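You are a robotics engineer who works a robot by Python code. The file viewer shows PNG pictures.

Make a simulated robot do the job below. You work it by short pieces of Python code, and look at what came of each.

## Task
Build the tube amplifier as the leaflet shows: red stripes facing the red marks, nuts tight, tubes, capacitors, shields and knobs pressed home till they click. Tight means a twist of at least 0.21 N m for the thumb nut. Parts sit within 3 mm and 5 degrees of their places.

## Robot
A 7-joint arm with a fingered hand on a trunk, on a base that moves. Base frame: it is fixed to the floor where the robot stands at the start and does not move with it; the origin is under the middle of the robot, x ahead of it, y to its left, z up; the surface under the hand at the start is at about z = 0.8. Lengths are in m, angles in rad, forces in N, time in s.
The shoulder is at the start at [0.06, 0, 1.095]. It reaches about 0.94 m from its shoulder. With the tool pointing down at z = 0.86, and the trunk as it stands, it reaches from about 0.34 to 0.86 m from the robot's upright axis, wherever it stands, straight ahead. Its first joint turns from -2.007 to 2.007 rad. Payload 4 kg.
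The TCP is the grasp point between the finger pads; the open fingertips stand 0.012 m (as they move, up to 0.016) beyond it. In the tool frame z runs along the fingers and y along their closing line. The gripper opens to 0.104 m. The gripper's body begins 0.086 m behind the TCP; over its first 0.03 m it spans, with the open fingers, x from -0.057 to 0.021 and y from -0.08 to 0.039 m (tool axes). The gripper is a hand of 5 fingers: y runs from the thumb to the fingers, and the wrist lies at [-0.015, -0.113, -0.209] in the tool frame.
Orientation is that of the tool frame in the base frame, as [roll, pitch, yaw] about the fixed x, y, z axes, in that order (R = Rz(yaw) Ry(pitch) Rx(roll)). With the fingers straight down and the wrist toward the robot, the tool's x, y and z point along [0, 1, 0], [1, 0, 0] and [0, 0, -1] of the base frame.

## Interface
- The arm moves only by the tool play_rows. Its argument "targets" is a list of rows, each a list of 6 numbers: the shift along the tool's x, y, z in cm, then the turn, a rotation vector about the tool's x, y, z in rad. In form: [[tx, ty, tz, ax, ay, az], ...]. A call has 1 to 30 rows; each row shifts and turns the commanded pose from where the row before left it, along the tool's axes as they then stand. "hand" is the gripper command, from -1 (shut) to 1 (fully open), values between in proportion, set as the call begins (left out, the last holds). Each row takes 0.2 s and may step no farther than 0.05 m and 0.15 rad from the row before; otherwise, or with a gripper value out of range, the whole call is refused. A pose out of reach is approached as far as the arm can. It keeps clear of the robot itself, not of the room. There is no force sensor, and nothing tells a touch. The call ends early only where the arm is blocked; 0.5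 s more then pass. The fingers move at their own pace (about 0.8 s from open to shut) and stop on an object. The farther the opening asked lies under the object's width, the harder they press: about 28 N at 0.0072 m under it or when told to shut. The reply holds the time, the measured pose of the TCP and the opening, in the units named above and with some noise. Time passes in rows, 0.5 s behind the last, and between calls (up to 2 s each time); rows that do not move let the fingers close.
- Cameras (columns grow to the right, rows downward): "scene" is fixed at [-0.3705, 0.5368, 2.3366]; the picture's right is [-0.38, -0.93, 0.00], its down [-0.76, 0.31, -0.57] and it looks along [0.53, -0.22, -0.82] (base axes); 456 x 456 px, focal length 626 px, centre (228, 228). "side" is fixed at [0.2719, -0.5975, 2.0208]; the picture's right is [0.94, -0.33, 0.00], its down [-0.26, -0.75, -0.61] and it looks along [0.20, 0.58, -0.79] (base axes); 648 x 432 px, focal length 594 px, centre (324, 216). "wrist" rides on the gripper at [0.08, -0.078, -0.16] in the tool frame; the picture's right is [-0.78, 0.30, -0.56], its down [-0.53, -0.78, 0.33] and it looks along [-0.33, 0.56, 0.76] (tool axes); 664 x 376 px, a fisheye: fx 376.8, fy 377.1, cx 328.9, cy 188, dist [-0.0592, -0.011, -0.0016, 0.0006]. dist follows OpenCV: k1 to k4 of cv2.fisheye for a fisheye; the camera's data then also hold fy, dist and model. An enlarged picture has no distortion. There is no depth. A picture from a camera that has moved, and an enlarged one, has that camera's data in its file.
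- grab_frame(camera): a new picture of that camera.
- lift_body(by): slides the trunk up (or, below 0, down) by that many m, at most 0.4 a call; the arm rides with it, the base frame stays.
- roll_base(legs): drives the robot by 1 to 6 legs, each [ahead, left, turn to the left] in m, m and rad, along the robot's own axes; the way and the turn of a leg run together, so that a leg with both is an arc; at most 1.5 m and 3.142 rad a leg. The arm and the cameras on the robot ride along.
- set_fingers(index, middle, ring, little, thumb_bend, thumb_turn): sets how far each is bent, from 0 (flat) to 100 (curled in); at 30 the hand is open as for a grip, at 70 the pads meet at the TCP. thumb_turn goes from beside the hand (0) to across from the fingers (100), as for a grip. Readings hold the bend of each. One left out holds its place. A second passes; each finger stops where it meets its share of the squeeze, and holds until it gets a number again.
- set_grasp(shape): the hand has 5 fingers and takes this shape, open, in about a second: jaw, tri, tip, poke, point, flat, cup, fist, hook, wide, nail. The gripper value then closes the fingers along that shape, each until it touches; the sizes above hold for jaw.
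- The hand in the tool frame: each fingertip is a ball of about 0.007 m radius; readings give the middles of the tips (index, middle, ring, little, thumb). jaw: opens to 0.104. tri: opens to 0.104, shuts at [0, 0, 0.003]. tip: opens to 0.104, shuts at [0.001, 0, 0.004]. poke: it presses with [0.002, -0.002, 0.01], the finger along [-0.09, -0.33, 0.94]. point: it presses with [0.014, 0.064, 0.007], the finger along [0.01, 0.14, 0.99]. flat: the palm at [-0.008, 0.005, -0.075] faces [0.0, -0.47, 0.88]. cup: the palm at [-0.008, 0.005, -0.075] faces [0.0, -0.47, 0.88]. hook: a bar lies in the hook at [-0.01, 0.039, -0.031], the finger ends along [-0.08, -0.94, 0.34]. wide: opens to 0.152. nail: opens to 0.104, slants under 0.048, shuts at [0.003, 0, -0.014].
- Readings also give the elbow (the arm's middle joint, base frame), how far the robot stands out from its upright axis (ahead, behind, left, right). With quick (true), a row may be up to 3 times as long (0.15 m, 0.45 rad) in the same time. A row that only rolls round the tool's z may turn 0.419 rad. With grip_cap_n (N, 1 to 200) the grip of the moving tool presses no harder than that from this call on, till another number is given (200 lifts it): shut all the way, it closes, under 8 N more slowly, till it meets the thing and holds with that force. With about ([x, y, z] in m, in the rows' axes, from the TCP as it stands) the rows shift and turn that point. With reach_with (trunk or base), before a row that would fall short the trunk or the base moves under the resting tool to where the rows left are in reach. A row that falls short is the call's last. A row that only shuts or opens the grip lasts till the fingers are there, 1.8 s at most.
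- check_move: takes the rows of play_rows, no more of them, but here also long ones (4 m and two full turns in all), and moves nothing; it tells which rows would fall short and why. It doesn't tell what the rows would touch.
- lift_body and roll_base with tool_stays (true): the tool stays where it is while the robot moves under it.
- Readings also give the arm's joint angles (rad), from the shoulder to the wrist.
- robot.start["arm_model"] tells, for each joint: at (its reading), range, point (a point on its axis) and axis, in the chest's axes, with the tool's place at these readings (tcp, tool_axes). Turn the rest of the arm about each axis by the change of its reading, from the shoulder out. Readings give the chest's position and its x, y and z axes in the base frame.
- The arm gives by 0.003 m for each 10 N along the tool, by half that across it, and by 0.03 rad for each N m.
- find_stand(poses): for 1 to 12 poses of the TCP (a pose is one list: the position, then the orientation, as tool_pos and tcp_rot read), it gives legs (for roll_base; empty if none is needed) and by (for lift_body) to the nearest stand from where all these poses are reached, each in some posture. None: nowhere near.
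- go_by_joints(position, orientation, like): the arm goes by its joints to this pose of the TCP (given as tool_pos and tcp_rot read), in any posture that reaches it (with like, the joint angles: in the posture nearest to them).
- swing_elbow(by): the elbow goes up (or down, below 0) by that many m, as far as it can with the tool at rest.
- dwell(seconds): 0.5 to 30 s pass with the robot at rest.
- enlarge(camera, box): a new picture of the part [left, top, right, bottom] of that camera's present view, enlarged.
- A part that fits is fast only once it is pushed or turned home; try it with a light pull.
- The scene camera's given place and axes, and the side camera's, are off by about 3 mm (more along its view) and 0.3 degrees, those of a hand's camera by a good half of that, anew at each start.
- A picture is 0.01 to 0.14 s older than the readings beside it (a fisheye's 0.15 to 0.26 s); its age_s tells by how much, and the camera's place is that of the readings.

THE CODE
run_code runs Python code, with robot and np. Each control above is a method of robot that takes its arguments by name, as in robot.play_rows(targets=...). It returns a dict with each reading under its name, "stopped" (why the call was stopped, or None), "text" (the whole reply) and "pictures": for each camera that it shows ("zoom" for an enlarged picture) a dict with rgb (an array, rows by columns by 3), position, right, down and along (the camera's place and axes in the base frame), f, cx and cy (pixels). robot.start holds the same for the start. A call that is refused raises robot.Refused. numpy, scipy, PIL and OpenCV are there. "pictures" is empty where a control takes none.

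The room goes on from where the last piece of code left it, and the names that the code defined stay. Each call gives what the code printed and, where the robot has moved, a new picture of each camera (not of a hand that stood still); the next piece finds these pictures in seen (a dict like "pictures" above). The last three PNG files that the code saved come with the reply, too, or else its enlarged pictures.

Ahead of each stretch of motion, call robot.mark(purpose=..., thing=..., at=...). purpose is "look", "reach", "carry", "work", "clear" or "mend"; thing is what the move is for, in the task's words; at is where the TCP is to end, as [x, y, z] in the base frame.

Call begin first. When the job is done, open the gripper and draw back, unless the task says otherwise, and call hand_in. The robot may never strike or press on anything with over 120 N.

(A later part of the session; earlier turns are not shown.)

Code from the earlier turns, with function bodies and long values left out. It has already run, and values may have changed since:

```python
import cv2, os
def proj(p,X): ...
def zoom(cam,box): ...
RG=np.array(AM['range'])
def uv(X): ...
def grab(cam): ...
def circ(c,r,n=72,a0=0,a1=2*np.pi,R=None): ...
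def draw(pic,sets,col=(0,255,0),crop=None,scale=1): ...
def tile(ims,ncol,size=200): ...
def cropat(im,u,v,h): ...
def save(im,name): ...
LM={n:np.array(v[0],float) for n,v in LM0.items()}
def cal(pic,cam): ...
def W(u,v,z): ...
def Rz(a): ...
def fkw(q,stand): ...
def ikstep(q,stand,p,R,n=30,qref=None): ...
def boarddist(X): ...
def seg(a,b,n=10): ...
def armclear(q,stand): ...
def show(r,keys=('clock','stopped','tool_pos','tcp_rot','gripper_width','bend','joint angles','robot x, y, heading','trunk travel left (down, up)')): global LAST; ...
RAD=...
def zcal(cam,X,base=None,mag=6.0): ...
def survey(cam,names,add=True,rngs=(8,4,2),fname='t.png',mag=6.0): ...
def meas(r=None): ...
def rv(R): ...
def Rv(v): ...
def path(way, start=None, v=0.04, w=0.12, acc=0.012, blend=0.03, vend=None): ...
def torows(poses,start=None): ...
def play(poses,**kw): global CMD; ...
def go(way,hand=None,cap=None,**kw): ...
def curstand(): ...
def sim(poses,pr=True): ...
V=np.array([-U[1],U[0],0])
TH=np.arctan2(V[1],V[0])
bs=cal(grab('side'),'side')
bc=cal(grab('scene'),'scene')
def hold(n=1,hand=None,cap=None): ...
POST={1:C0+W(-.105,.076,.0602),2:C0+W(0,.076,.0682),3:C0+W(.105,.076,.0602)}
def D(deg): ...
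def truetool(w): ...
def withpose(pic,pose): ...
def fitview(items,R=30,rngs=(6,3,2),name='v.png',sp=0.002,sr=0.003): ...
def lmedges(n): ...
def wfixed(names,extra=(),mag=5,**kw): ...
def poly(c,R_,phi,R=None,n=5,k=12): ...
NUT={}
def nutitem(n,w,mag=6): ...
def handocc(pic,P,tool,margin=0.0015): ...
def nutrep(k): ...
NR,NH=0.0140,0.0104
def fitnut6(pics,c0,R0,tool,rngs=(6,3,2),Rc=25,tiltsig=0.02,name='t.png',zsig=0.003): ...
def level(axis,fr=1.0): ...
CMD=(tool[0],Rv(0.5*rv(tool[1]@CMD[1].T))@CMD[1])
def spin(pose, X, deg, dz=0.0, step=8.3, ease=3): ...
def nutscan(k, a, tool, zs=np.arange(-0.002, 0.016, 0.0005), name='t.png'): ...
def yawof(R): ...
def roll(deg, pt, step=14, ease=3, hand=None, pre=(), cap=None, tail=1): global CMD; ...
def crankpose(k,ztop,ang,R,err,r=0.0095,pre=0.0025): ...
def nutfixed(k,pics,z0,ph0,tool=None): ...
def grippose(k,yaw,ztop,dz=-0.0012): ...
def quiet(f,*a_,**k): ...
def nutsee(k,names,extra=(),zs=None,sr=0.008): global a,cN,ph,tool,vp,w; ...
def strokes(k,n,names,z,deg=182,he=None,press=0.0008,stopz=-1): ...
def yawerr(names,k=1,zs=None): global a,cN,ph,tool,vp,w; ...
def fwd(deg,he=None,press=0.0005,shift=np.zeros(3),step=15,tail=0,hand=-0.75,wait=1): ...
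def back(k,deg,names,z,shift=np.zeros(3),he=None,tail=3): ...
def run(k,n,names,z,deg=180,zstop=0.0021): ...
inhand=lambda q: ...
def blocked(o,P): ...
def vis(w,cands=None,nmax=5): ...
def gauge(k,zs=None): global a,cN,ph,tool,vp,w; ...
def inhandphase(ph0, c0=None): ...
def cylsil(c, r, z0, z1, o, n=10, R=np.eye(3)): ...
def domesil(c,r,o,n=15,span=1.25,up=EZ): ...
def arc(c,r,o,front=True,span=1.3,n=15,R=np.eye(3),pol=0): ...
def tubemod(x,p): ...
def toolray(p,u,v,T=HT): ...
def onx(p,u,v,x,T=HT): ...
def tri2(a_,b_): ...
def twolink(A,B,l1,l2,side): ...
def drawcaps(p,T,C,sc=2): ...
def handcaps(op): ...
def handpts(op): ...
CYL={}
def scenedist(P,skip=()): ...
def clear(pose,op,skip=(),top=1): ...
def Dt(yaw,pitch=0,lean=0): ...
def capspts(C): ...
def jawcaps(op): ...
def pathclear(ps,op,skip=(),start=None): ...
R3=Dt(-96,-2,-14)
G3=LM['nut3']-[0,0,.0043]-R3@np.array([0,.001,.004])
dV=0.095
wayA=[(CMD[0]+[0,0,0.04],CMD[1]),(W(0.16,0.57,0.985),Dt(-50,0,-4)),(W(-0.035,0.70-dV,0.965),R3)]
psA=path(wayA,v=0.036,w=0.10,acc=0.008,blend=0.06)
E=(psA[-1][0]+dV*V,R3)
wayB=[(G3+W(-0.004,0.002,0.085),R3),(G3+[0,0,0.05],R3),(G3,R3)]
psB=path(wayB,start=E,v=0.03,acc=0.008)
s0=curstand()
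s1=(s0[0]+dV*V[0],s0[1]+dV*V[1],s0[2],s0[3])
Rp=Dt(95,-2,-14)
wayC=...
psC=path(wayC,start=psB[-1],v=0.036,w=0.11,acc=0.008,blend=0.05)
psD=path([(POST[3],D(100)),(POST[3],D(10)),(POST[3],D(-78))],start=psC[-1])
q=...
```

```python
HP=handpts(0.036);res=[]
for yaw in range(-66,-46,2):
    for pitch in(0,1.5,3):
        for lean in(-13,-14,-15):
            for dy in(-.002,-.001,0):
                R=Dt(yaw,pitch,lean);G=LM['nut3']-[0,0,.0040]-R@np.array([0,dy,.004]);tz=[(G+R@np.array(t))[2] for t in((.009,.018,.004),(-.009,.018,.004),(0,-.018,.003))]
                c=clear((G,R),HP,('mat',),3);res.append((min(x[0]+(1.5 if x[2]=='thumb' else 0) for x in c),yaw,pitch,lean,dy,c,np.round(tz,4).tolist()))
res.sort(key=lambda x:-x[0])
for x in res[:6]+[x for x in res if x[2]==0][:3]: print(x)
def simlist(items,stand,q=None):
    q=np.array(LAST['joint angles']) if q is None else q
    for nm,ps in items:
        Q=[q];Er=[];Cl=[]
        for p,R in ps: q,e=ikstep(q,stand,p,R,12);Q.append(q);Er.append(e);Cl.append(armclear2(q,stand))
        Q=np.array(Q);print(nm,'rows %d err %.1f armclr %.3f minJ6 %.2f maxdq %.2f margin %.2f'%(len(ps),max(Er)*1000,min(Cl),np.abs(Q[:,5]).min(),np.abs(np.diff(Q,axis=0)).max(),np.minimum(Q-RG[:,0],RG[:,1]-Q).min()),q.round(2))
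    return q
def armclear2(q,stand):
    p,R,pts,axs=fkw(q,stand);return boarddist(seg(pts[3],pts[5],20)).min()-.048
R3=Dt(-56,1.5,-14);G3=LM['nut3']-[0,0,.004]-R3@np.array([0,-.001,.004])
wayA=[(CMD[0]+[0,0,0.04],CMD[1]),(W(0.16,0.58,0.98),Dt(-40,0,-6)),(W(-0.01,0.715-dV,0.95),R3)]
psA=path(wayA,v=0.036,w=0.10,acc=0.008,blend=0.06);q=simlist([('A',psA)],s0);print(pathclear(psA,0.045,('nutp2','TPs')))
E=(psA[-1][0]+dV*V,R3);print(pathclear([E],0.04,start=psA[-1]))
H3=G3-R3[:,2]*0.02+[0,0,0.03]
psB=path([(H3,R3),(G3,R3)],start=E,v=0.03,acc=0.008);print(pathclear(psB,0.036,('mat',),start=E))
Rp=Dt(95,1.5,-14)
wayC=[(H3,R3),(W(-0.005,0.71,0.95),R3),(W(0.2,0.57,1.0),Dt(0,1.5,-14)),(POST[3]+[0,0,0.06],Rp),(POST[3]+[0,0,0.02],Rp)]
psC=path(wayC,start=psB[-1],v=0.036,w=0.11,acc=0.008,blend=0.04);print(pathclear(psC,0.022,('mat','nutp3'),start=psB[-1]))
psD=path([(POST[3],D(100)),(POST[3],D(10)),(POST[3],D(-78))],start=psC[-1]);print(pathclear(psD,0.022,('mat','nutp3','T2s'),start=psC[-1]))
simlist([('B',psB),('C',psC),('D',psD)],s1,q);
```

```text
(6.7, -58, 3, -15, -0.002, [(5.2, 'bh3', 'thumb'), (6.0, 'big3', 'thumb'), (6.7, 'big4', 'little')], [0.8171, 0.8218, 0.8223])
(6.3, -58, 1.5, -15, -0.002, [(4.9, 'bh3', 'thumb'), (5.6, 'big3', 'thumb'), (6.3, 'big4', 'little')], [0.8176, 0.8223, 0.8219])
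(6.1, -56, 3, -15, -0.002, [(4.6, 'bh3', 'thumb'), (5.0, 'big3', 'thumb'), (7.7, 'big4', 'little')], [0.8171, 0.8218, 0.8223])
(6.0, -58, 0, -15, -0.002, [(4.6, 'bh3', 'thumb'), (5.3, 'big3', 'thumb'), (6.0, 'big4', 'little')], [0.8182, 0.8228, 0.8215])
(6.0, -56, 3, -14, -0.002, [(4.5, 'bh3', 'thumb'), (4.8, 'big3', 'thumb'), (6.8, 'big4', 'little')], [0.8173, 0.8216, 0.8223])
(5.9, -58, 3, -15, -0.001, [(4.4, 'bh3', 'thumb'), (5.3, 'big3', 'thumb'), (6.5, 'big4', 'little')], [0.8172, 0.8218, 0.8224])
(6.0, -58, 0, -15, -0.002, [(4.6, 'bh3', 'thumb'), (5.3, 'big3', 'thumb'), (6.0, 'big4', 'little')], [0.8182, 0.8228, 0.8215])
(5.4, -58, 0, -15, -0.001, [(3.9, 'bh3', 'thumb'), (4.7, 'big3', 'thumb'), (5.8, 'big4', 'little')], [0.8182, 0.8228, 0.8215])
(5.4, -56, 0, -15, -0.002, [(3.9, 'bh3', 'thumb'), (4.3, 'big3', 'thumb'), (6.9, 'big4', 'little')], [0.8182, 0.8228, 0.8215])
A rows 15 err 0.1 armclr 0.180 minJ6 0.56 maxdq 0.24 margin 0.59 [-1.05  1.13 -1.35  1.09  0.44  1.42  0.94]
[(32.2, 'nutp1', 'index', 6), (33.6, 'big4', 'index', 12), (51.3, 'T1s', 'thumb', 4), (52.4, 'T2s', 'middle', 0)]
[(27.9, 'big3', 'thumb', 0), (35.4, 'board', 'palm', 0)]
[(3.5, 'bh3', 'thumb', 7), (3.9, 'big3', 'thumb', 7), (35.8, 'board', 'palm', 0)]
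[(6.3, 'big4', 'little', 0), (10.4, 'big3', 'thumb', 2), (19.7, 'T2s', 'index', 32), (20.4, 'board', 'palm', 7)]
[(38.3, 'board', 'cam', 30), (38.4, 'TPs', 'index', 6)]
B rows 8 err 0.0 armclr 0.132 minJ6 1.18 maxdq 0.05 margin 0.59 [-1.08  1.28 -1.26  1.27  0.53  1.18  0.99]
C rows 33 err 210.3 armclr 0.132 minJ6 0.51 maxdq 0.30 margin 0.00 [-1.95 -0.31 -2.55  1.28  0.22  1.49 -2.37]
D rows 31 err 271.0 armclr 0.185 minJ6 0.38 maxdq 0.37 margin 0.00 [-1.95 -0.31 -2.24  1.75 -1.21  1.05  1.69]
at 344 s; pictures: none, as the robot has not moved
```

```python
R3=Dt(-58,0.5,-15);G3=LM['nut3']-[0,0,.0039]-R3@np.array([0,-.0015,.004]);H3=G3-R3[:,2]*0.02+[0,0,0.03]
qB=simlist([('B',path([(H3,R3),(G3,R3)],start=(E[0],R3)))],s1,q)
qq=qB.copy()
for i,(p,R) in enumerate(psC):
    qq,e=ikstep(qq,s1,p,R,12)
    if i%3==0: print(i,uv(p).round(2),round(yawof(R)),qq.round(2),round(e*1000))
Rp=Dt(95,0.5,-15)
for mid in[Dt(0,0,0),Dt(0,0,8),Dt(10,-10,0),Dt(10,10,0),Dt(30,0,0)]:
  for pm in(W(0.2,0.57,1.0),W(0.2,0.62,0.99)):
    wayC=[(H3,R3),(W(-0.005,0.71,0.95),R3),(pm,mid),(POST[3]+[0,0,0.06],Rp),(POST[3]+[0,0,0.02],Rp)]
    psC=path(wayC,start=(G3,R3),v=0.036,w=0.11,acc=0.008,blend=0.04);simlist([('C',psC),('D',psD)],s1,qB)
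```

```text
B rows 6 err 0.0 armclr 0.136 minJ6 1.23 maxdq 0.06 margin 0.56 [-1.07  1.3  -1.26  1.24  0.52  1.23  1.02]
0 [0.   0.71 0.83] -56 [-1.08  1.27 -1.26  1.27  0.52  1.19  0.98] 0
3 [-0.    0.71  0.9 ] -56 [-1.07  1.18 -1.32  1.2   0.47  1.3   0.95] 0
6 [0.03 0.69 0.96] -47 [-1.17  1.02 -1.38  1.37  0.4   1.2   0.74] 0
9 [0.1  0.64 0.97] -28 [-1.34  0.76 -1.45  1.75  0.32  0.83  0.35] 0
12 [0.16 0.59 0.99] -10 [-1.55  0.39 -1.67  2.01  0.17  0.57 -0.03] 0
15 [0.22 0.57 1.  ] 9 [-1.95  0.16 -2.21  2.08  0.33  0.52 -0.69] 0
18 [0.27 0.58 1.  ] 27 [-1.95 -0.01 -2.37  1.99  0.58  0.65 -1.37] 0
21 [0.32 0.59 1.  ] 46 [-1.89 -0.22 -2.41  1.82  0.55  0.88 -1.74] 0
24 [0.37 0.6  1.  ] 65 [-1.95 -0.31 -2.54  1.58  0.47  1.15 -2.01] 46
27 [0.41 0.61 0.99] 83 [-1.95 -0.31 -2.55  1.34  0.33  1.42 -2.21] 139
30 [0.44 0.61 0.97] 95 [-1.95 -0.31 -2.54  1.24  0.23  1.54 -2.35] 203
C rows 34 err 210.2 armclr 0.136 minJ6 0.52 maxdq 0.32 margin 0.00 [-1.95 -0.31 -2.56  1.28  0.25  1.49 -2.39]
D rows 31 err 271.0 armclr 0.185 minJ6 0.38 maxdq 0.37 margin 0.00 [-1.95 -0.31 -2.24  1.75 -1.21  1.05  1.69]
C rows 34 err 0.1 armclr 0.129 minJ6 0.51 maxdq 0.29 margin 0.11 [ 0.43  0.83 -0.68  1.12  0.97  1.84 -2.79]
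D rows 31 err 0.0 armclr 0.088 minJ6 0.67 maxdq 0.18 margin 0.03 [-0.49  1.11 -1.59  1.72  1.    0.88  0.18]
C rows 34 err 210.2 armclr 0.136 minJ6 0.54 maxdq 0.33 margin 0.00 [-1.95 -0.31 -2.56  1.28  0.25  1.49 -2.39]
D rows 31 err 271.0 armclr 0.185 minJ6 0.38 maxdq 0.37 margin 0.00 [-1.95 -0.31 -2.24  1.75 -1.21  1.05  1.69]
C rows 34 err 0.1 armclr 0.128 minJ6 0.54 maxdq 0.29 margin 0.11 [ 0.44  0.83 -0.68  1.12  0.96  1.84 -2.79]
D rows 31 err 0.0 armclr 0.088 minJ6 0.67 maxdq 0.18 margin 0.04 [-0.49  1.1  -1.59  1.72  1.    0.88  0.18]
C rows 34 err 210.2 armclr 0.136 minJ6 0.34 maxdq 0.54 margin 0.00 [-1.95 -0.31 -2.56  1.28  0.25  1.49 -2.39]
D rows 31 err 271.0 armclr 0.185 minJ6 0.38 maxdq 0.37 margin 0.00 [-1.95 -0.31 -2.24  1.75 -1.21  1.05  1.69]
C rows 34 err 0.1 armclr 0.135 minJ6 0.30 maxdq 0.44 margin 0.07 [ 0.39  0.86 -0.79  1.12  1.04  1.88 -2.82]
D rows 31 err 0.0 armclr 0.088 minJ6 0.75 maxdq 0.18 margin 0.00 [-0.48  1.16 -1.63  1.72  1.07  0.93  0.14]
C rows 34 err 0.1 armclr 0.134 minJ6 0.72 maxdq 0.28 margin 0.09 [ 0.4   0.85 -0.75  1.12  1.01  1.87 -2.81]
D rows 31 err 0.0 armclr 0.088 minJ6 0.72 maxdq 0.18 margin 0.02 [-0.49  1.14 -1.62  1.72  1.04  0.91  0.16]
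C rows 34 err 0.1 armclr 0.123 minJ6 0.74 maxdq 0.21 margin 0.14 [ 0.47  0.81 -0.61  1.12  0.92  1.82 -2.77]
D rows 31 err 0.0 armclr 0.088 minJ6 0.62 maxdq 0.18 margin 0.06 [-0.49  1.07 -1.56  1.72  0.95  0.85  0.21]
C rows 34 err 0.1 armclr 0.136 minJ6 0.53 maxdq 0.32 margin 0.05 [ 0.36  0.88 -0.85  1.12  1.07  1.91 -2.83]
D rows 31 err 2.9 armclr 0.088 minJ6 0.77 maxdq 0.18 margin 0.00 [-0.48  1.17 -1.65  1.72  1.09  0.94  0.13]
C rows 34 err 0.1 armclr 0.129 minJ6 0.55 maxdq 0.24 margin 0.13 [ 0.45  0.82 -0.64  1.12  0.94  1.83 -2.78]
D rows 31 err 0.0 armclr 0.088 minJ6 0.64 maxdq 0.18 margin 0.05 [-0.49  1.08 -1.57  1.72  0.97  0.87  0.19]
at 344 s; pictures: none, as the robot has not moved
```

```python
dV=0.065
robot.mark(purpose='reach',thing='thumb nut',at=[float(x) for x in G3])
wayA=[(CMD[0]+[0,0,0.04],CMD[1]),(W(0.16,0.60,0.98),Dt(-40,0,-6)),(W(-0.012,0.712-dV,0.945),R3)]
psA=path(wayA,v=0.036,w=0.10,acc=0.008,blend=0.06);q=simlist([('A',psA)],curstand());print(pathclear(psA,0.045,('nutp2','TPs')),pathclear([(psA[-1][0]+dV*V,R3)],0.04,start=psA[-1]))
r=play(psA,hand=2*0.037/0.104-1)
r=robot.roll_base(legs=[[dV,0,0]]);show(r);print(r['text'][:300])
CMD=(meas()[0],R3);print(uv(CMD[0]),(rv(meas()[1]@R3.T)*1000).round(1),uv([*LAST['robot x, y, heading'][:2],0]))
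```

```text
A rows 16 err 0.1 armclr 0.161 minJ6 0.56 maxdq 0.22 margin 0.50 [-0.94  1.18 -1.33  0.92  0.45  1.51  0.99]
[(25.6, 'big4', 'index', 13), (33.4, 'nutp1', 'middle', 7), (52.3, 'T2s', 'middle', 0), (54.6, 'T1s', 'thumb', 4)] [(22.5, 'big3', 'thumb', 0)]
clock: 348.0 | stopped: None | gripper_width: 0.0365 | bend: [56.0, 55.0, 95.0, 96.0, 56.0, 100.0] | joint angles: [-0.918, 1.183, -1.319, 0.915, 0.45, 1.497, 0.974]
  uvz [-0.0114  0.6453  0.9468] err mm [-1.3 -1.2  1.8] mrad [-2.7 -3.4  1.1] rows 16
clock: 349.3 | stopped: None | tool_pos: [0.6546, 0.2781, 0.9445] | tcp_rot: [-3.135, 0.266, 0.945] | gripper_width: 0.0365 | bend: [56.0, 55.0, 95.0, 96.0, 56.0, 100.0] | joint angles: [-0.932, 1.166, -1.326, 0.958, 0.449, 1.475, 0.958] | robot x, y, heading: [0.1367, -0.1097, 0.388] | trunk travel left (down, up): [-0.581, 0.409]
clock: 349.3
tool_pos: [0.6546, 0.2781, 0.9445]
tcp_rot: [-3.135, 0.266, 0.945]
gripper_width: 0.0365
shape: tri
bend: [56.0, 55.0, 95.0, 96.0, 56.0, 100.0]
fingertips: [[0.008, 0.0253, 0.004], [-0.0093, 0.0263, 0.0044], [-0.0251, -0.0069, -0.0548], [-0.0372, -0.0079, -0.0605], [-0.0005, -0.0255, 0.
[-0.0124  0.7111  0.9445] [-4.8  0.6  0.6] [0.1529 0.0856 0.    ]
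at 349 s; pictures: scene, wrist, side
```

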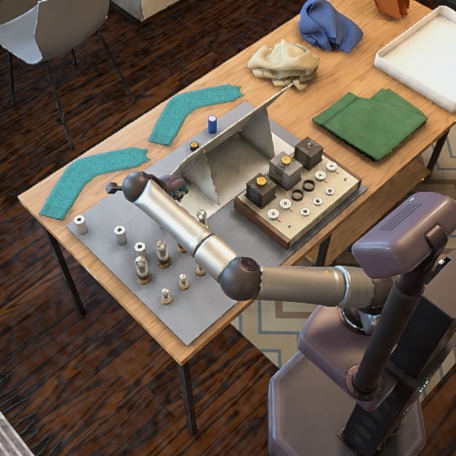

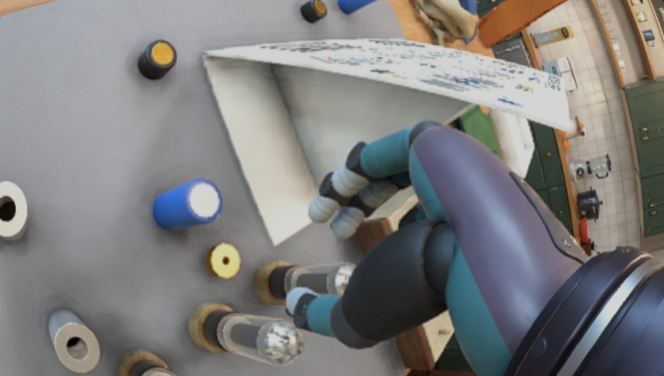

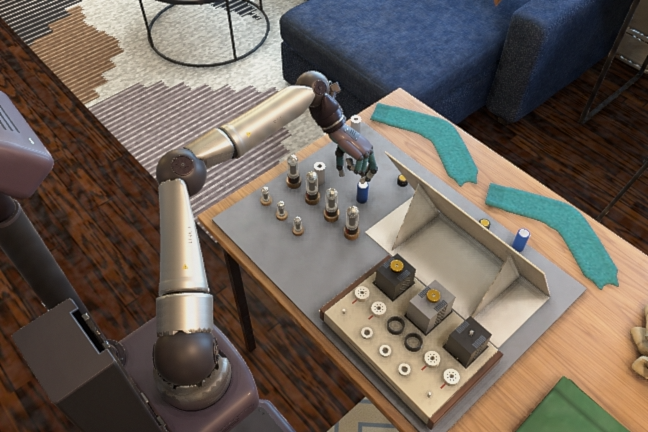

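```python
print(RAD)
def holderitem(i,w,mag=6,small=False):
    c=CYL[('sh%d' if small else 'bh%d')%i][0];r=SHR if small else .0202;p=zcal('wrist',c-[0,0,.005],w,mag);o=p['position'];c0=np.array([c[0],c[1],0])
    return (p,cylsil(c0,r,.8115,c[2]-.002,o,5)+arc(c0+[0,0,.8103],r,o,span=1.4,n=25))
w=cal(grab('wrist'),'wrist')
its=[(zcal('wrist',LM[n],w,6),lmedges(n)) for n in('capL','knobL','shield3','capR','knobR')[:3]]+[holderitem(3,w),holderitem(4,w)]
vp=fitview(its,R=50,sp=0.004,sr=0.006);tool=truetool(withpose({},vp));print('tool vs cmd',((uv(tool[0])-uv(CMD[0]))*1000).round(1),(rv(tool[1]@CMD[1].T)*1000).round(1))
a=withpose(zcal('wrist',LM['nut3'],w,6),vp)
cN,RN,e=fitnut6([a],LM['nut3'],Rz(NUT['nut3'][3]),None,Rc=30,tiltsig=0.001,zsig=0.0001);print(uv(cN),np.degrees(np.arctan2(RN[1,0],RN[0,0])-TH)%30,e)
HS=zcal('side',tool[0]+tool[1]@[-0.015,0,-0.05],bs,6);save(np.hstack([cv2.resize(HS['rgb'],None,fx=2,fy=2,interpolation=cv2.INTER_CUBIC)[:,300:1000],drawcaps(HS,tool,[c for c in handcaps(0.0365) if c[3] in('little','ring','thumb','thenar')])[:,300:1000]]),'c.png')
```

```text
{'shield': (0.0145, 1), 'cap': (0.0111, 1), 'knob': (0.0102, 1), 'nut': (0.0031, -1), 'T': (0.0037, -1), 'oct': (0.016, 1), 'nov': (0.0122, 1), 'ring': (0.0189, -1)}
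  view fix mm [-2.5 -0.2  1.2] mrad [-0.4 -3.6  1.2] res 0.43
tool vs cmd [-0.1 -0.9  1.3] [-3.9 -2.6  1.5]
[0.0036 0.7043 0.8256] 19.147472493943802 0.10235227650638946
at 349 s; pictures: v.png, t.png, c.png
```

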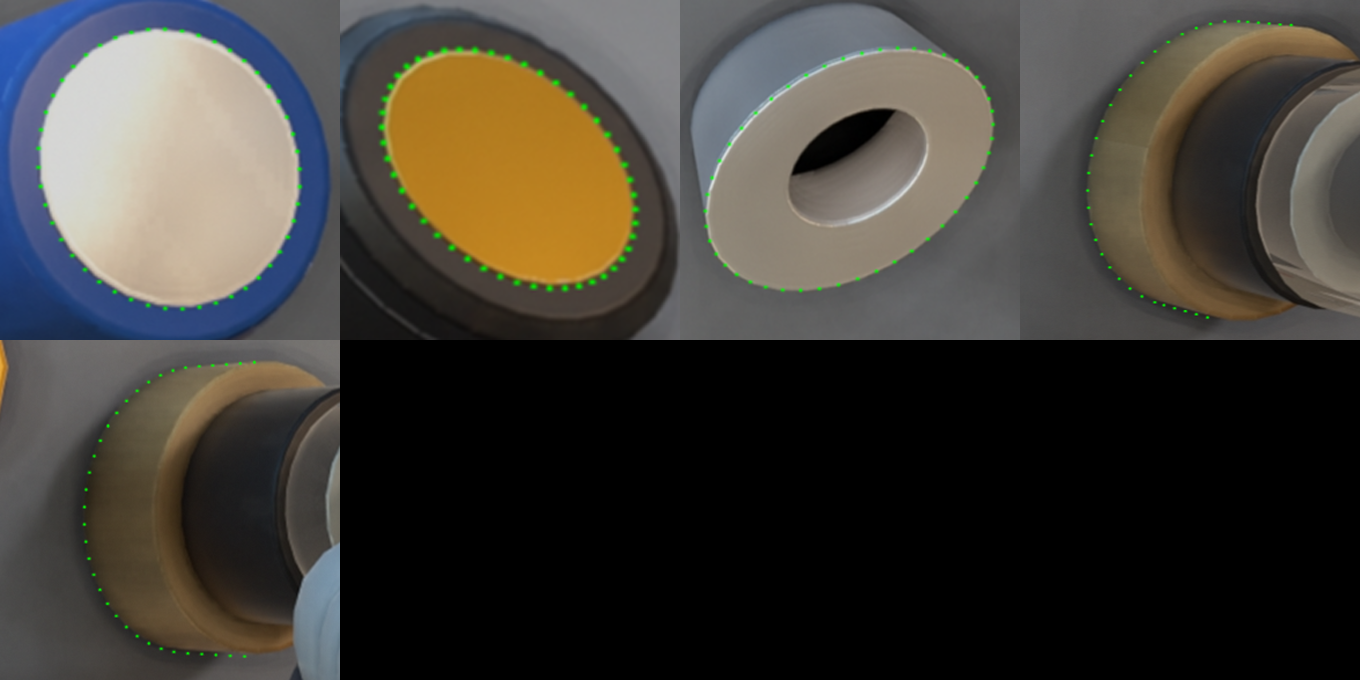

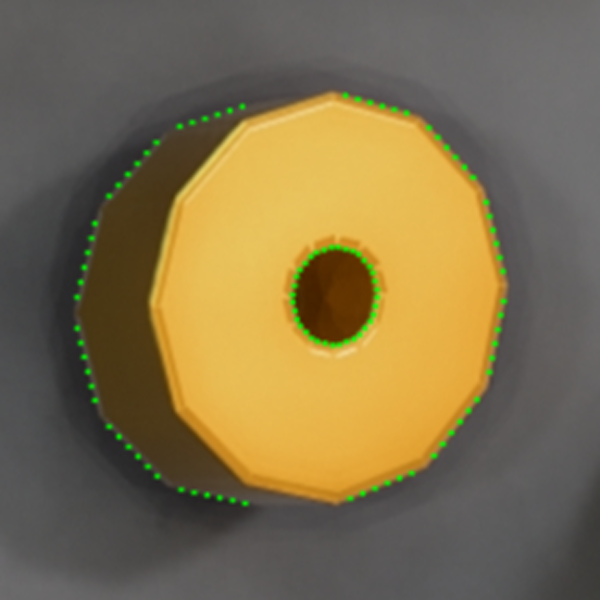

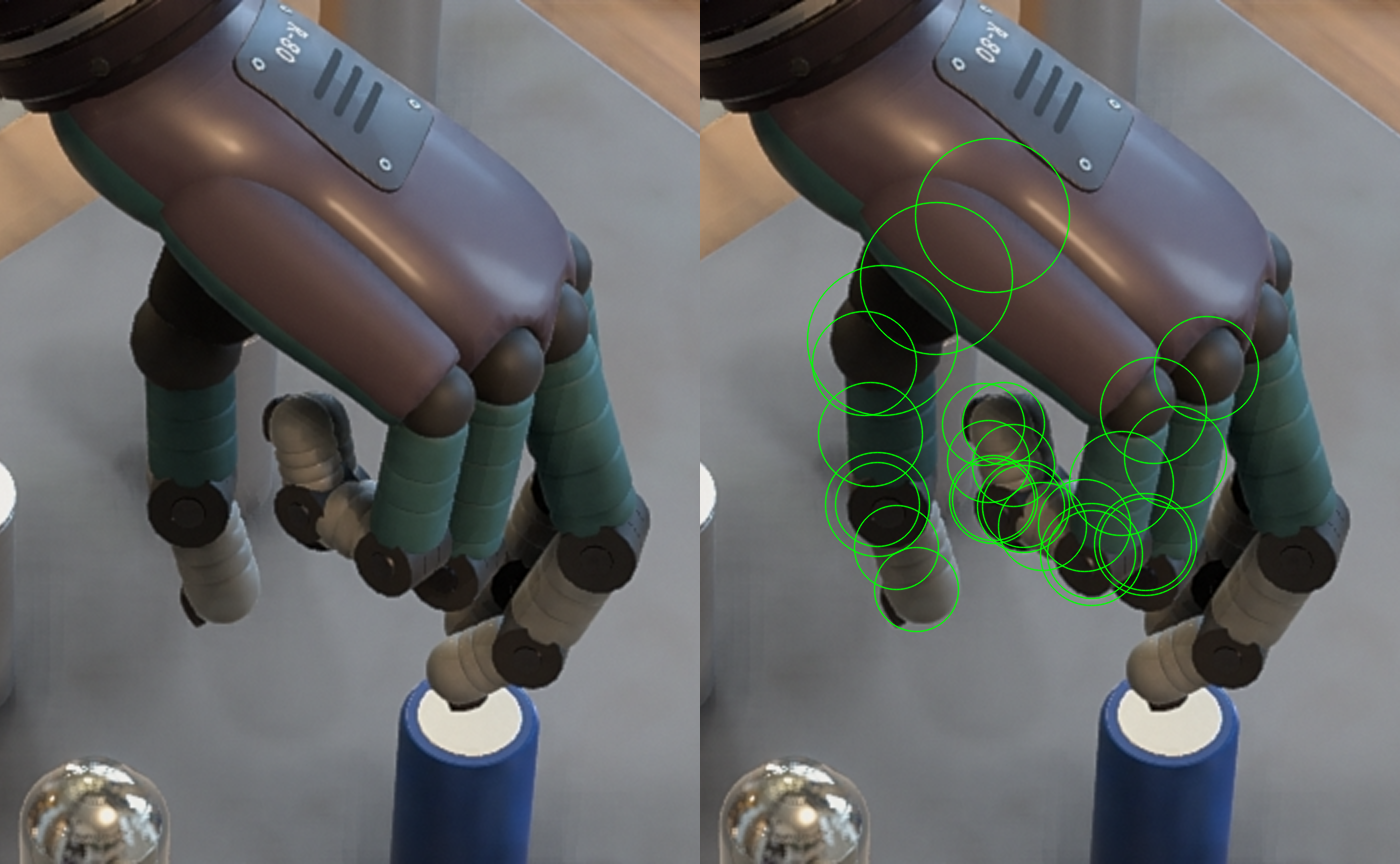

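```python
off=tool[0]-CMD[0];Rc=Rv(-rv(tool[1]@CMD[1].T))@R3
P1=G3-R3[:,2]*0.012+[0,0,0.010]
way=[(H3+[0,0,0.02]-off,Rc),(P1-off,Rc,0.014)]
ps=path(way,v=0.025,acc=0.007,blend=0.02);print(pathclear([(p+off,R3) for p,R in ps],0.0365,('mat',),start=(CMD[0]+off,R3)))
r=play(ps+[ps[-1]]*3)
w=cal(grab('wrist'),'wrist')
its=[(zcal('wrist',LM[n],w,5),lmedges(n)) for n in('capL','knobL')]+[nutitem('nut3',w)]
vp=fitview(its,R=50,sp=0.003,sr=0.004);tool=truetool(withpose({},vp));print('tool vs cmd',((uv(tool[0])-uv(CMD[0]))*1000).round(1),(rv(tool[1]@CMD[1].T)*1000).round(1),'vs P1',((uv(tool[0])-uv(P1))*1000).round(1),(rv(tool[1]@R3.T)*1000).round(1))
HS=zcal('side',tool[0]+tool[1]@[-0.015,0,-0.03],bs,6);save(cv2.resize(HS['rgb'],None,fx=2,fy=2,interpolation=cv2.INTER_CUBIC),'c.png');print(clear(tool,0.0365,('mat',),4))
```

```text
[(7.6, 'big3', 'thumb', 7)]
clock: 352.4 | stopped: None | gripper_width: 0.0365 | bend: [56.0, 55.0, 95.0, 96.0, 56.0, 100.0] | joint angles: [-0.965, 1.276, -1.26, 1.112, 0.499, 1.279, 1.0]
  uvz [0.0025 0.706  0.8473] err mm [-3.6 -0.8  2.5] mrad [-7.1 -3.2  2. ] rows 11
  view fix mm [ 2.3 -0.8 -2.5] mrad [ 1.8  0.3 -2.6] res 0.4
tool vs cmd [ 1.1 -1.  -0.5] [-5.1 -3.1 -0.3] vs P1 [ 1.2 -0.1 -1.7] [-1.2 -0.4 -1.7]
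[(7.6, 'big3', 'thumb'), (8.6, 'big4', 'little'), (14.3, 'bh3', 'thumb'), (24.2, 'capL', 'index')]
at 352 s; pictures: scene, wrist, side, v.png, c.png
```

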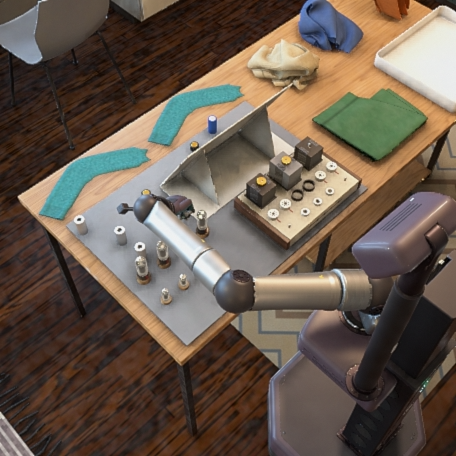

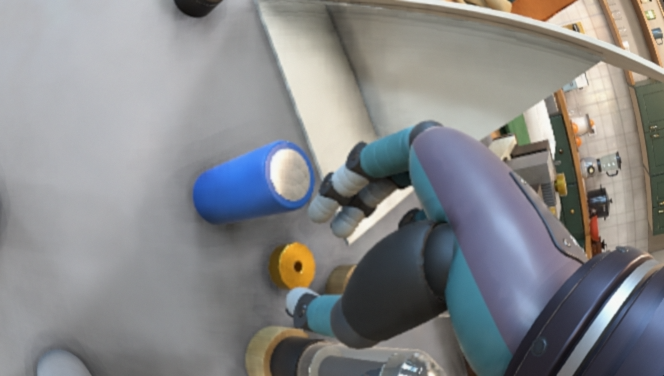

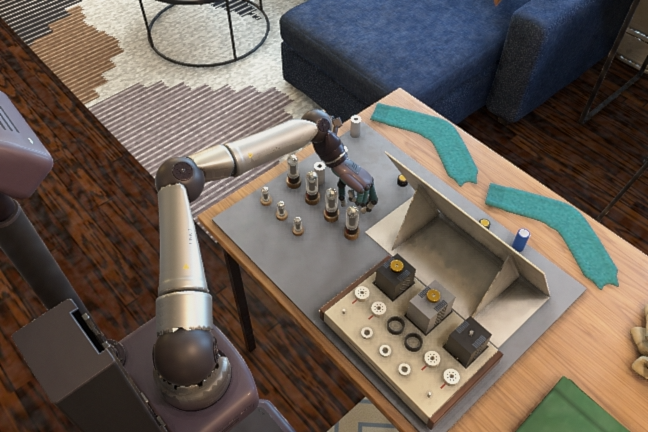

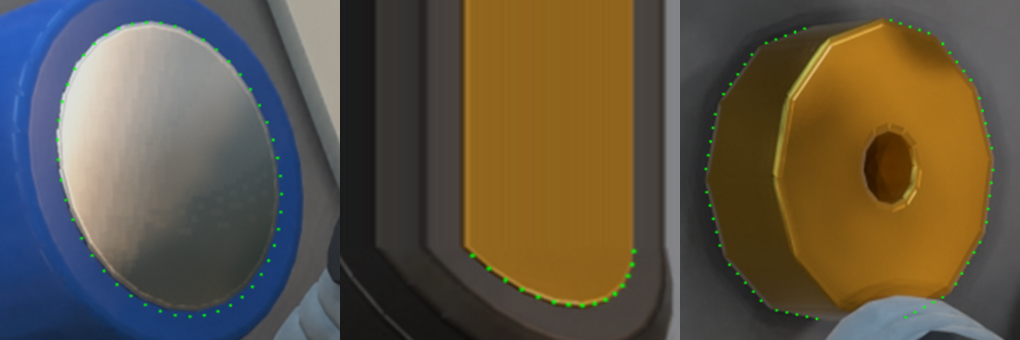

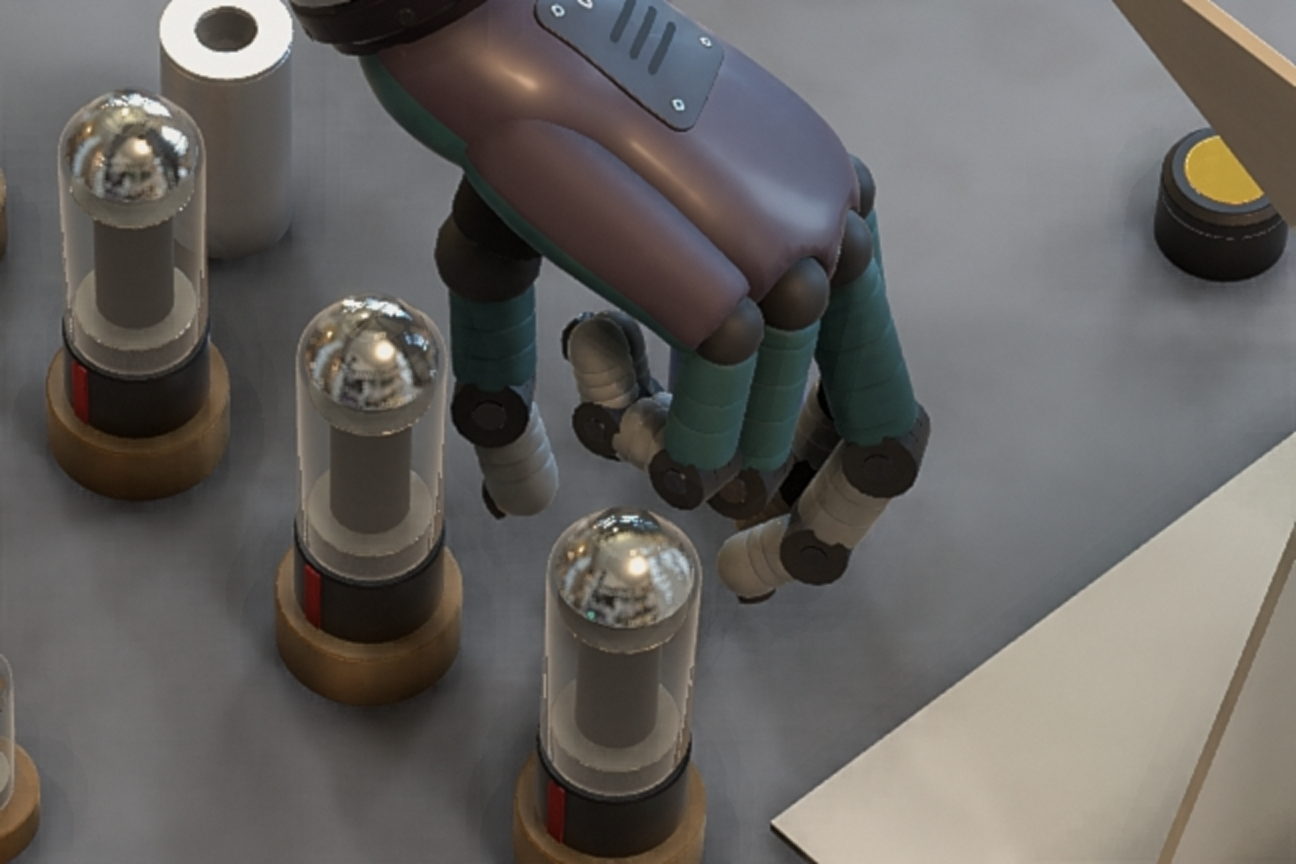

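```python
FT=np.array(LAST['fingertips'])
def tipdraw(p,T,sc=4,h=0.045):
    im=cv2.resize(p['rgb'],None,fx=sc,fy=sc,interpolation=cv2.INTER_CUBIC)
    for t in np.array(LAST['fingertips']):
        X=T[0]+T[1]@t;u,v=proj(p,X)*sc;cv2.circle(im,(int(u),int(v)),int(sc*.007*p['f']/((X-p['position'])@p['along'])),(0,255,0),1,cv2.LINE_AA)
    return cropat(im,*(proj(p,T[0]-T[1][:,2]*.01)*sc),int(sc*h*p['f']/np.linalg.norm(T[0]-p['position'])))
save(tile([tipdraw(HS,tool),tipdraw(HS,(meas()[0],tool[1]))],2,800),'c.png')
print(uv(tool[0]),uv(meas()[0]),uv(P1),uv(G3))
```

```text
[0.0043 0.7087 0.8443] [0.0025 0.706  0.8473] [0.0031 0.7088 0.846 ] [0.0046 0.7061 0.8244]
at 352 s; pictures: c.png
```

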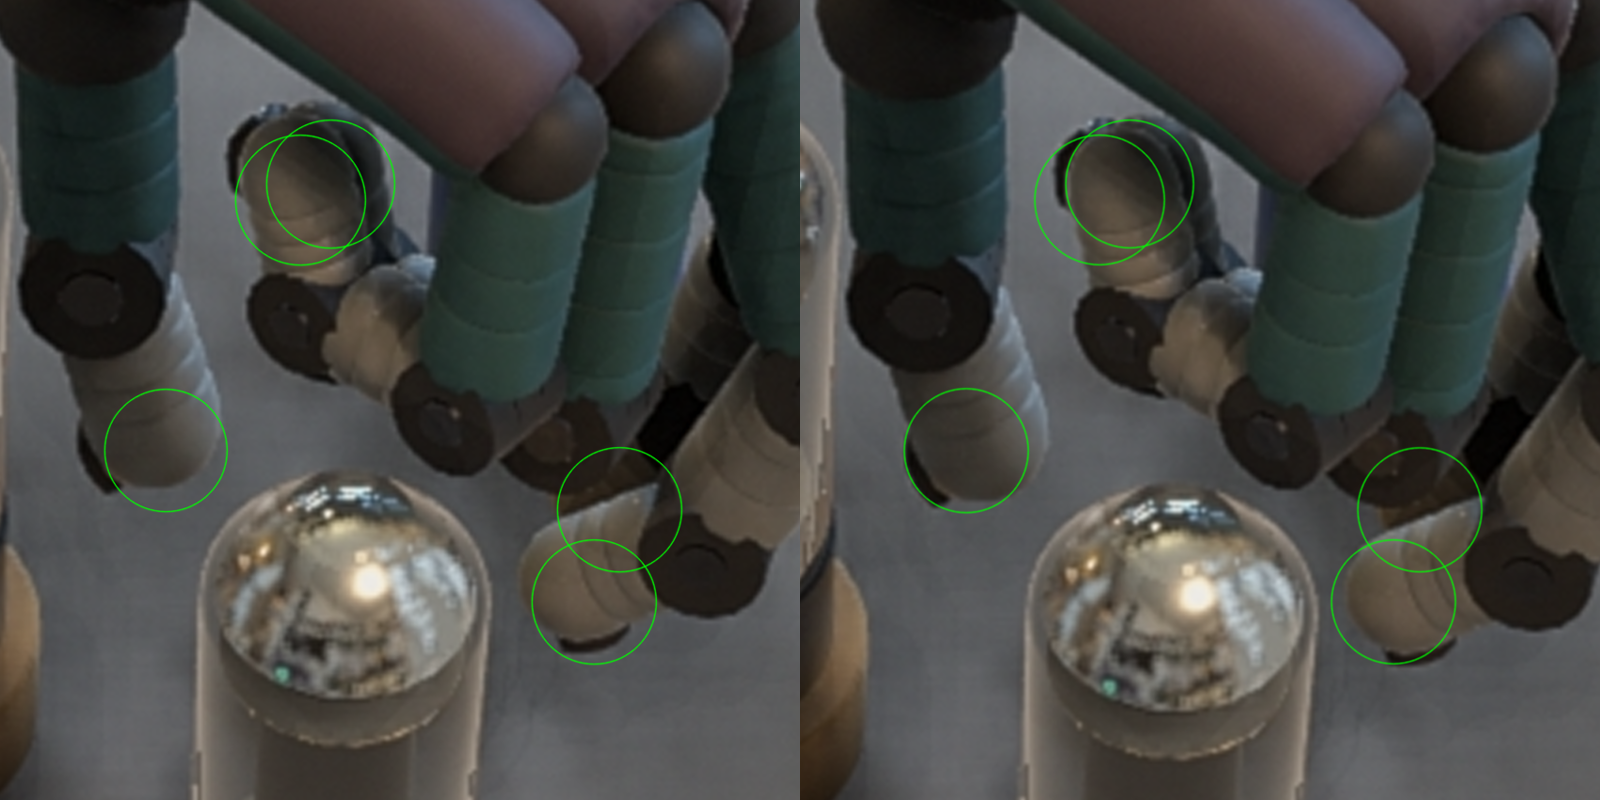

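```python
tgt=CMD[0]+(G3-P1)+W(0.0002,0,0.0002);R=CMD[1]
r=go([(tgt,R)],v=0.009,acc=0.005)
r=hold(3,hand=-0.72);print(r['fingertips'])
w=cal(grab('wrist'),'wrist');tool=truetool(w)
a=cal(zoom('wrist',[255,195,385,325]),'wrist')
NIN=R3.T@(LM['nut3']-G3)+[0,0.002,0];print(NIN)
cN,RN,e=fitnut6([a],tool[0]+tool[1]@NIN,Rz(NUT['nut3'][3]),tool,Rc=30,tiltsig=0.08,zsig=0.001)
print('in tool',(tool[1].T@(cN-tool[0])*1000).round(2),'axis uv deg',np.degrees(uv(RN[:,2])[:2]).round(1),e)
```

```text
clock: 353.6 | stopped: None | gripper_width: 0.0365 | bend: [56.0, 55.0, 95.0, 96.0, 56.0, 100.0] | joint angles: [-0.969, 1.3, -1.241, 1.136, 0.51, 1.243, 1.012]
  uvz [0.0059 0.7049 0.826 ] err mm [-1.6 -1.7  2.6] mrad [-7.1 -3.2  2. ] rows 4
clock: 355.5 | stopped: None | gripper_width: 0.0198 | bend: [62.0, 62.0, 100.0, 100.0, 62.0, 100.0] | joint angles: [-0.969, 1.3, -1.241, 1.136, 0.51, 1.243, 1.012]
  uvz [0.0059 0.7049 0.8256] err mm [-1.6 -1.7  2.2] mrad [-7.1 -3.2  2. ] rows 3
[[0.0106, 0.0171, 0.0031], [-0.009, 0.0177, 0.0031], [-0.0253, -0.006, -0.0641], [-0.0367, -0.0053, -0.0698], [-0.0006, -0.0174, 0.0027]]
[-0.001   0.0005  0.0002]
in tool [ 0.72  2.44 -0.25] axis uv deg [1.2 4.5] 0.15321279848073338
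at 355 s; pictures: scene, wrist, side, t.png
```

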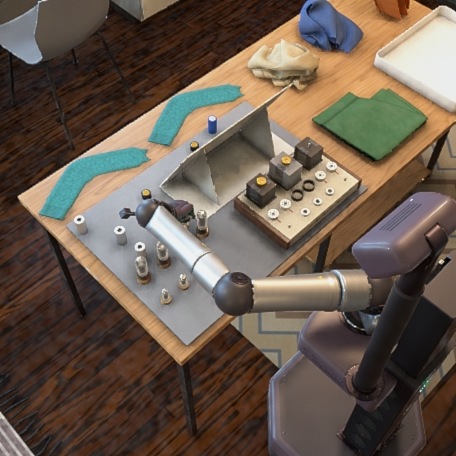

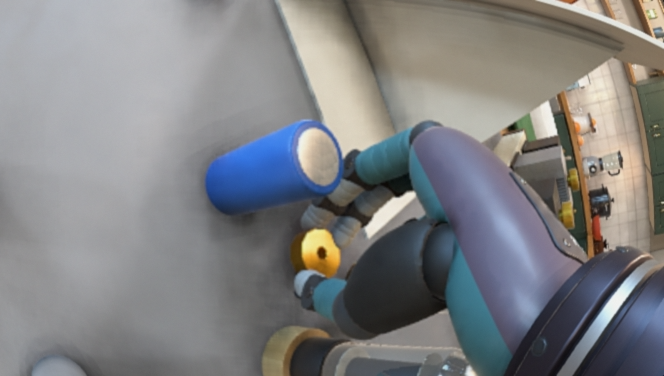

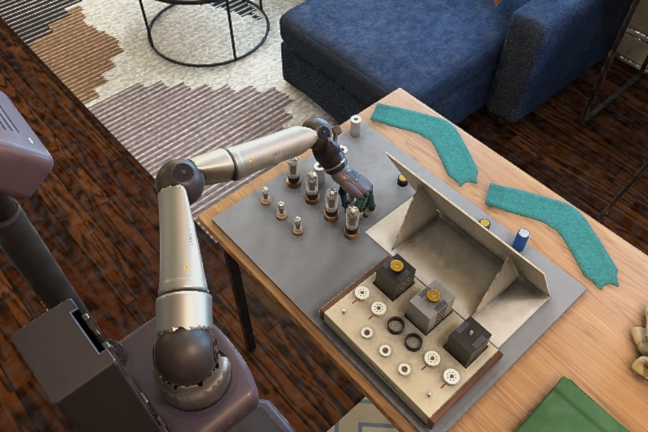

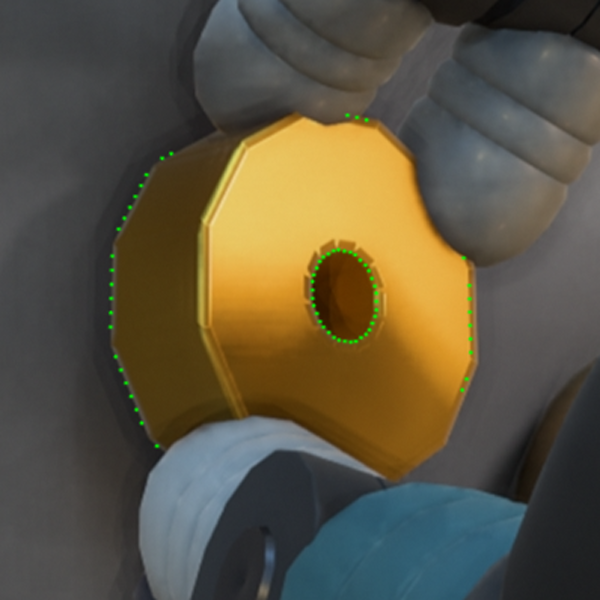

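```python
NA=tool[1].T@RN[:,2];NIN=tool[1].T@(cN-tool[0]);NRT=tool[1].T@RN
def upright(yaw,ax):
    R=D(yaw);return level(R@ax)@R
Rp=upright(92,NA);pp=POST[3]+[0,0,0.022]-Rp@NIN
robot.mark(purpose='carry',thing='thumb nut',at=[float(x) for x in pp-[0,0,0.016]])
o_=CMD[0]-G3
wayC=[(H3+o_,CMD[1]),(W(-0.005,0.705,0.955),CMD[1]),(W(0.2,0.615,0.99),Dt(10,10,0)),(pp+[0,0,0.035],Rp),(pp,Rp,0.012)]
psC=path(wayC,v=0.036,w=0.11,acc=0.008,blend=0.04);print(pathclear(psC,0.022,('mat','nutp3')))
psD=path([(POST[3],D(95)),(POST[3],D(10)),(POST[3],D(-80))],start=psC[-1]);print(pathclear(psD,0.022,('mat','nutp3','T2s'),start=psC[-1]))
simlist([('C',psC),('D',psD)],curstand());
print(robot.check_move(targets=torows(psC[:30]))['text'][:600])
```

```text
[(6.9, 'big4', 'little', 0), (9.3, 'board', 'palm', 8), (12.4, 'big3', 'thumb', 3), (23.2, 'T2s', 'index', 34)]
[(35.2, 'board', 'cam', 29), (38.4, 'TPs', 'index', 5)]
C rows 35 err 0.1 armclr 0.128 minJ6 0.77 maxdq 0.20 margin 0.08 [ 0.54  0.92 -0.5   0.9   0.95  1.88 -2.57]
D rows 30 err 0.1 armclr 0.098 minJ6 0.61 maxdq 0.18 margin 0.06 [-0.44  1.09 -1.51  1.6   0.88  0.89  0.35]
every row is in reach
fingertips at the last pose, as now bent (base frame): [[0.712, -0.161, 0.987], [0.729, -0.154, 0.992], [0.742, -0.178, 1.06], [0.752, -0.175, 1.068], [0.733, -0.19, 0.99]]
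at 355 s; pictures: scene, wrist, side
```

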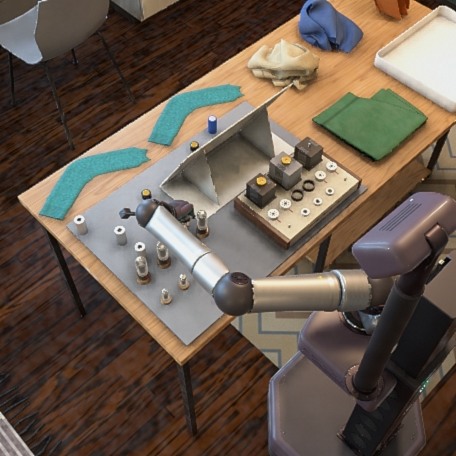

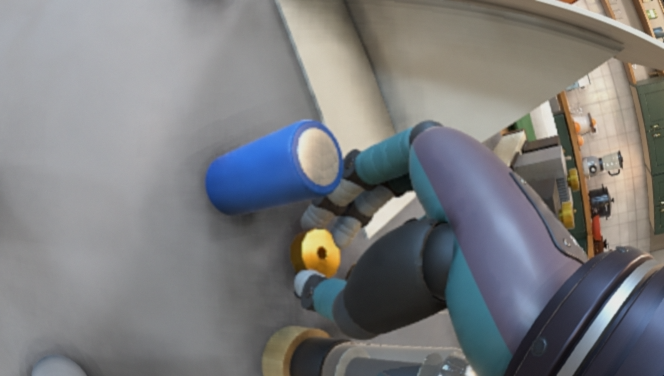

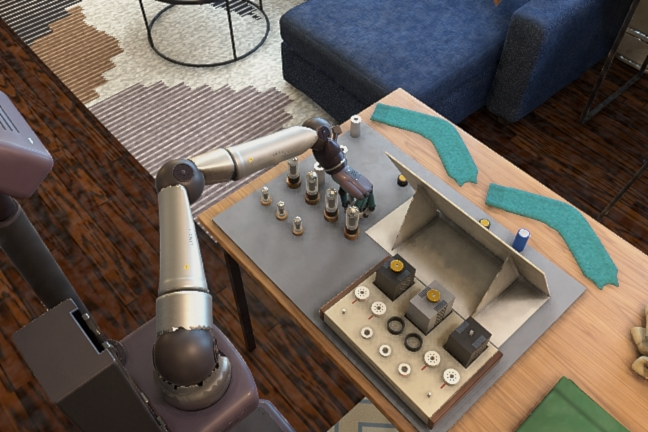

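```python
wayC=[(H3+o_,CMD[1],0.02),(W(-0.008,0.708,0.945),CMD[1],0.03),(W(0.015,0.645,0.965),Dt(-45,3,-12)),(W(0.2,0.61,0.99),Dt(10,10,0)),(pp+[0,0,0.035],Rp),(pp,Rp,0.012)]
psC=path(wayC,v=0.036,w=0.11,acc=0.008,blend=0.03);pc=pathclear(psC,0.022,('mat','nutp3'));print(pc)
q=simlist([('C',psC),('D',psD)],curstand())
if min(x[0] for x in pc if x[1]=='board' or True)>6 and all(x[0]>18 for x in pc if x[1]=='board') and abs(q[0])<1:
    r=play(psC+[psC[-1]]*3)
    w=cal(grab('wrist'),'wrist');NM3=vis(w);print(NM3)
```

```text
[(6.9, 'big4', 'little', 0), (12.9, 'big3', 'thumb', 2), (23.2, 'T2s', 'index', 34), (34.9, 'nutp2', 'index', 24)]
C rows 35 err 0.1 armclr 0.135 minJ6 0.75 maxdq 0.21 margin 0.08 [ 0.54  0.92 -0.51  0.9   0.95  1.89 -2.57]
D rows 30 err 0.1 armclr 0.098 minJ6 0.62 maxdq 0.18 margin 0.06 [-0.44  1.09 -1.52  1.6   0.89  0.89  0.35]
clock: 362.0 | stopped: None | gripper_width: 0.0199 | bend: [62.0, 62.0, 100.0, 100.0, 62.0, 100.0] | joint angles: [0.532, 0.857, -0.527, 0.916, 0.976, 1.895, -2.461]
  uvz [0.4331 0.608  0.9917] err mm [-2.6 -2.2  1.8] mrad [-3.4 -2.9  1.5] rows 30
clock: 363.9 | stopped: None | gripper_width: 0.0201 | bend: [63.0, 62.0, 100.0, 100.0, 62.0, 100.0] | joint angles: [0.634, 0.915, -0.347, 0.869, 0.85, 1.864, -2.534]
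  uvz [0.447  0.6077 0.958 ] err mm [-3.5 -1.   3.1] mrad [-3.9 -3.  -4.9] rows 8
['oct1', 'oct2', 'oct3', 'oct4', 'nov1', 'nov2', 'nov3']
at 364 s; pictures: scene, wrist, side
```

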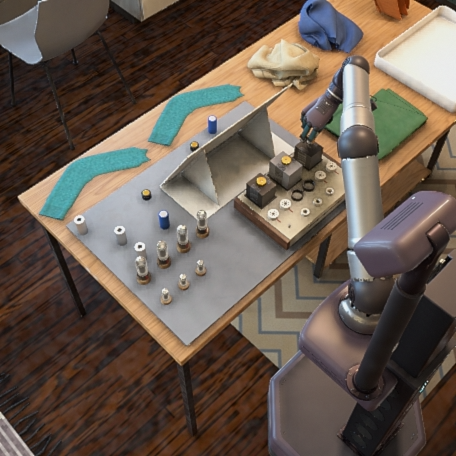

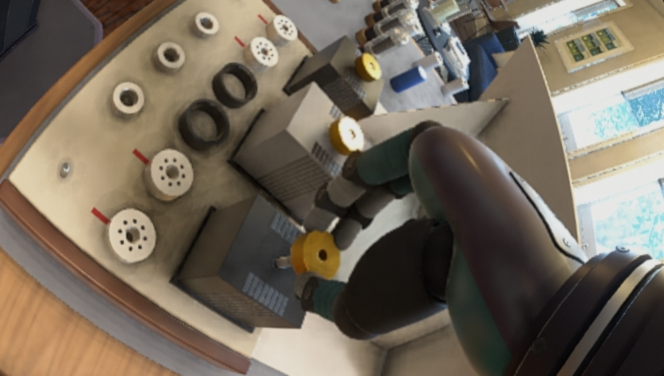

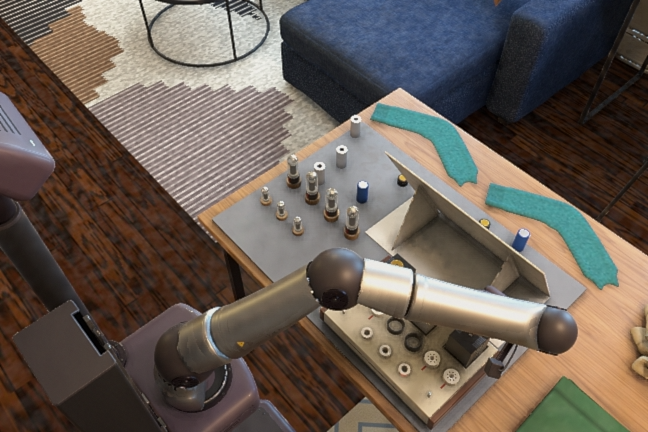

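```python
o1=survey('side',['oct3','oct4','nov1','nov2','nov3'],add=False,fname='g.png');o2=survey('scene',['oct1','oct2','nov1','nov2','nov3'],add=False,fname='g.png')
NM3=['oct2','oct3','oct4','nov1','nov3']
vp,w=wfixed(NM3,sr=0.006,sp=0.004,R=50);tool=truetool(withpose({},vp))
a=withpose(cal(zoom('wrist',[255,195,385,325]),'wrist'),vp)
cN,RN,e=fitnut6([a],tool[0]+tool[1]@NIN,tool[1]@NRT,tool,Rc=30,tiltsig=0.05,zsig=0.0005);nutrep(3)
pc_=zcal('scene',cN,bc,6)
S=[circ(POST[3]-[0,0,.014],.0035,24)[0],circ(POST[3],.0025,16)[0],circ(cN-[0,0,.0004],.0034,16,R=RN)[0],poly(cN-[0,0,.0004],NR,0,RN,n=3)[0],poly(cN-RN[:,2]*NH,NR,0,RN,n=3)[0]]
save(tile([cropat(draw(p,S,scale=s),*(s*proj(p,cN-[0,0,.015])),int(s*0.028*p['f']/np.linalg.norm(cN-p['position']))) for p,s in((a,1),(pc_,6))],2,800),'f.png')
```

```text
side oct3 [ 0.34 -0.05] 16.04 0.07 True
side oct4 [ 0.37 -0.06] 16.02 0.04 True
side nov1 [ 0.27 -0.06] 12.22 0.05 True
side nov2 [ 0.3  -0.07] 12.24 0.06 True
side nov3 [ 0.32 -0.08] 12.23 0.05 True
scene oct1 [ 0.28 -0.03] 16.03 0.04 True
scene oct2 [ 0.28 -0.04] 16.04 0.04 True
scene nov1 [ 0.28 -0.06] 12.25 0.04 True
scene nov2 [ 0.31 -0.04] 12.25 0.07 True
scene nov3 [ 0.32 -0.03] 12.24 0.05 True
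  view fix mm [1.5 2.4 0.6] mrad [-0.4  1.6 -1.4] res 0.26
  true tool uvz [0.4472 0.6095 0.9572] vs cmd [-0.1 -1.8  2.3] mrad [-3.4  0.4 -4.3]
nut top rel post [ 0.41 -0.83 24.35] boss [ 0.08 -0.78  9.86] axis uv deg [ 1.33 -0.21] yaw 145.8 in tool [-0.18  1.86 -0.16] 0.15
at 364 s; pictures: v.png, t.png, f.png
```

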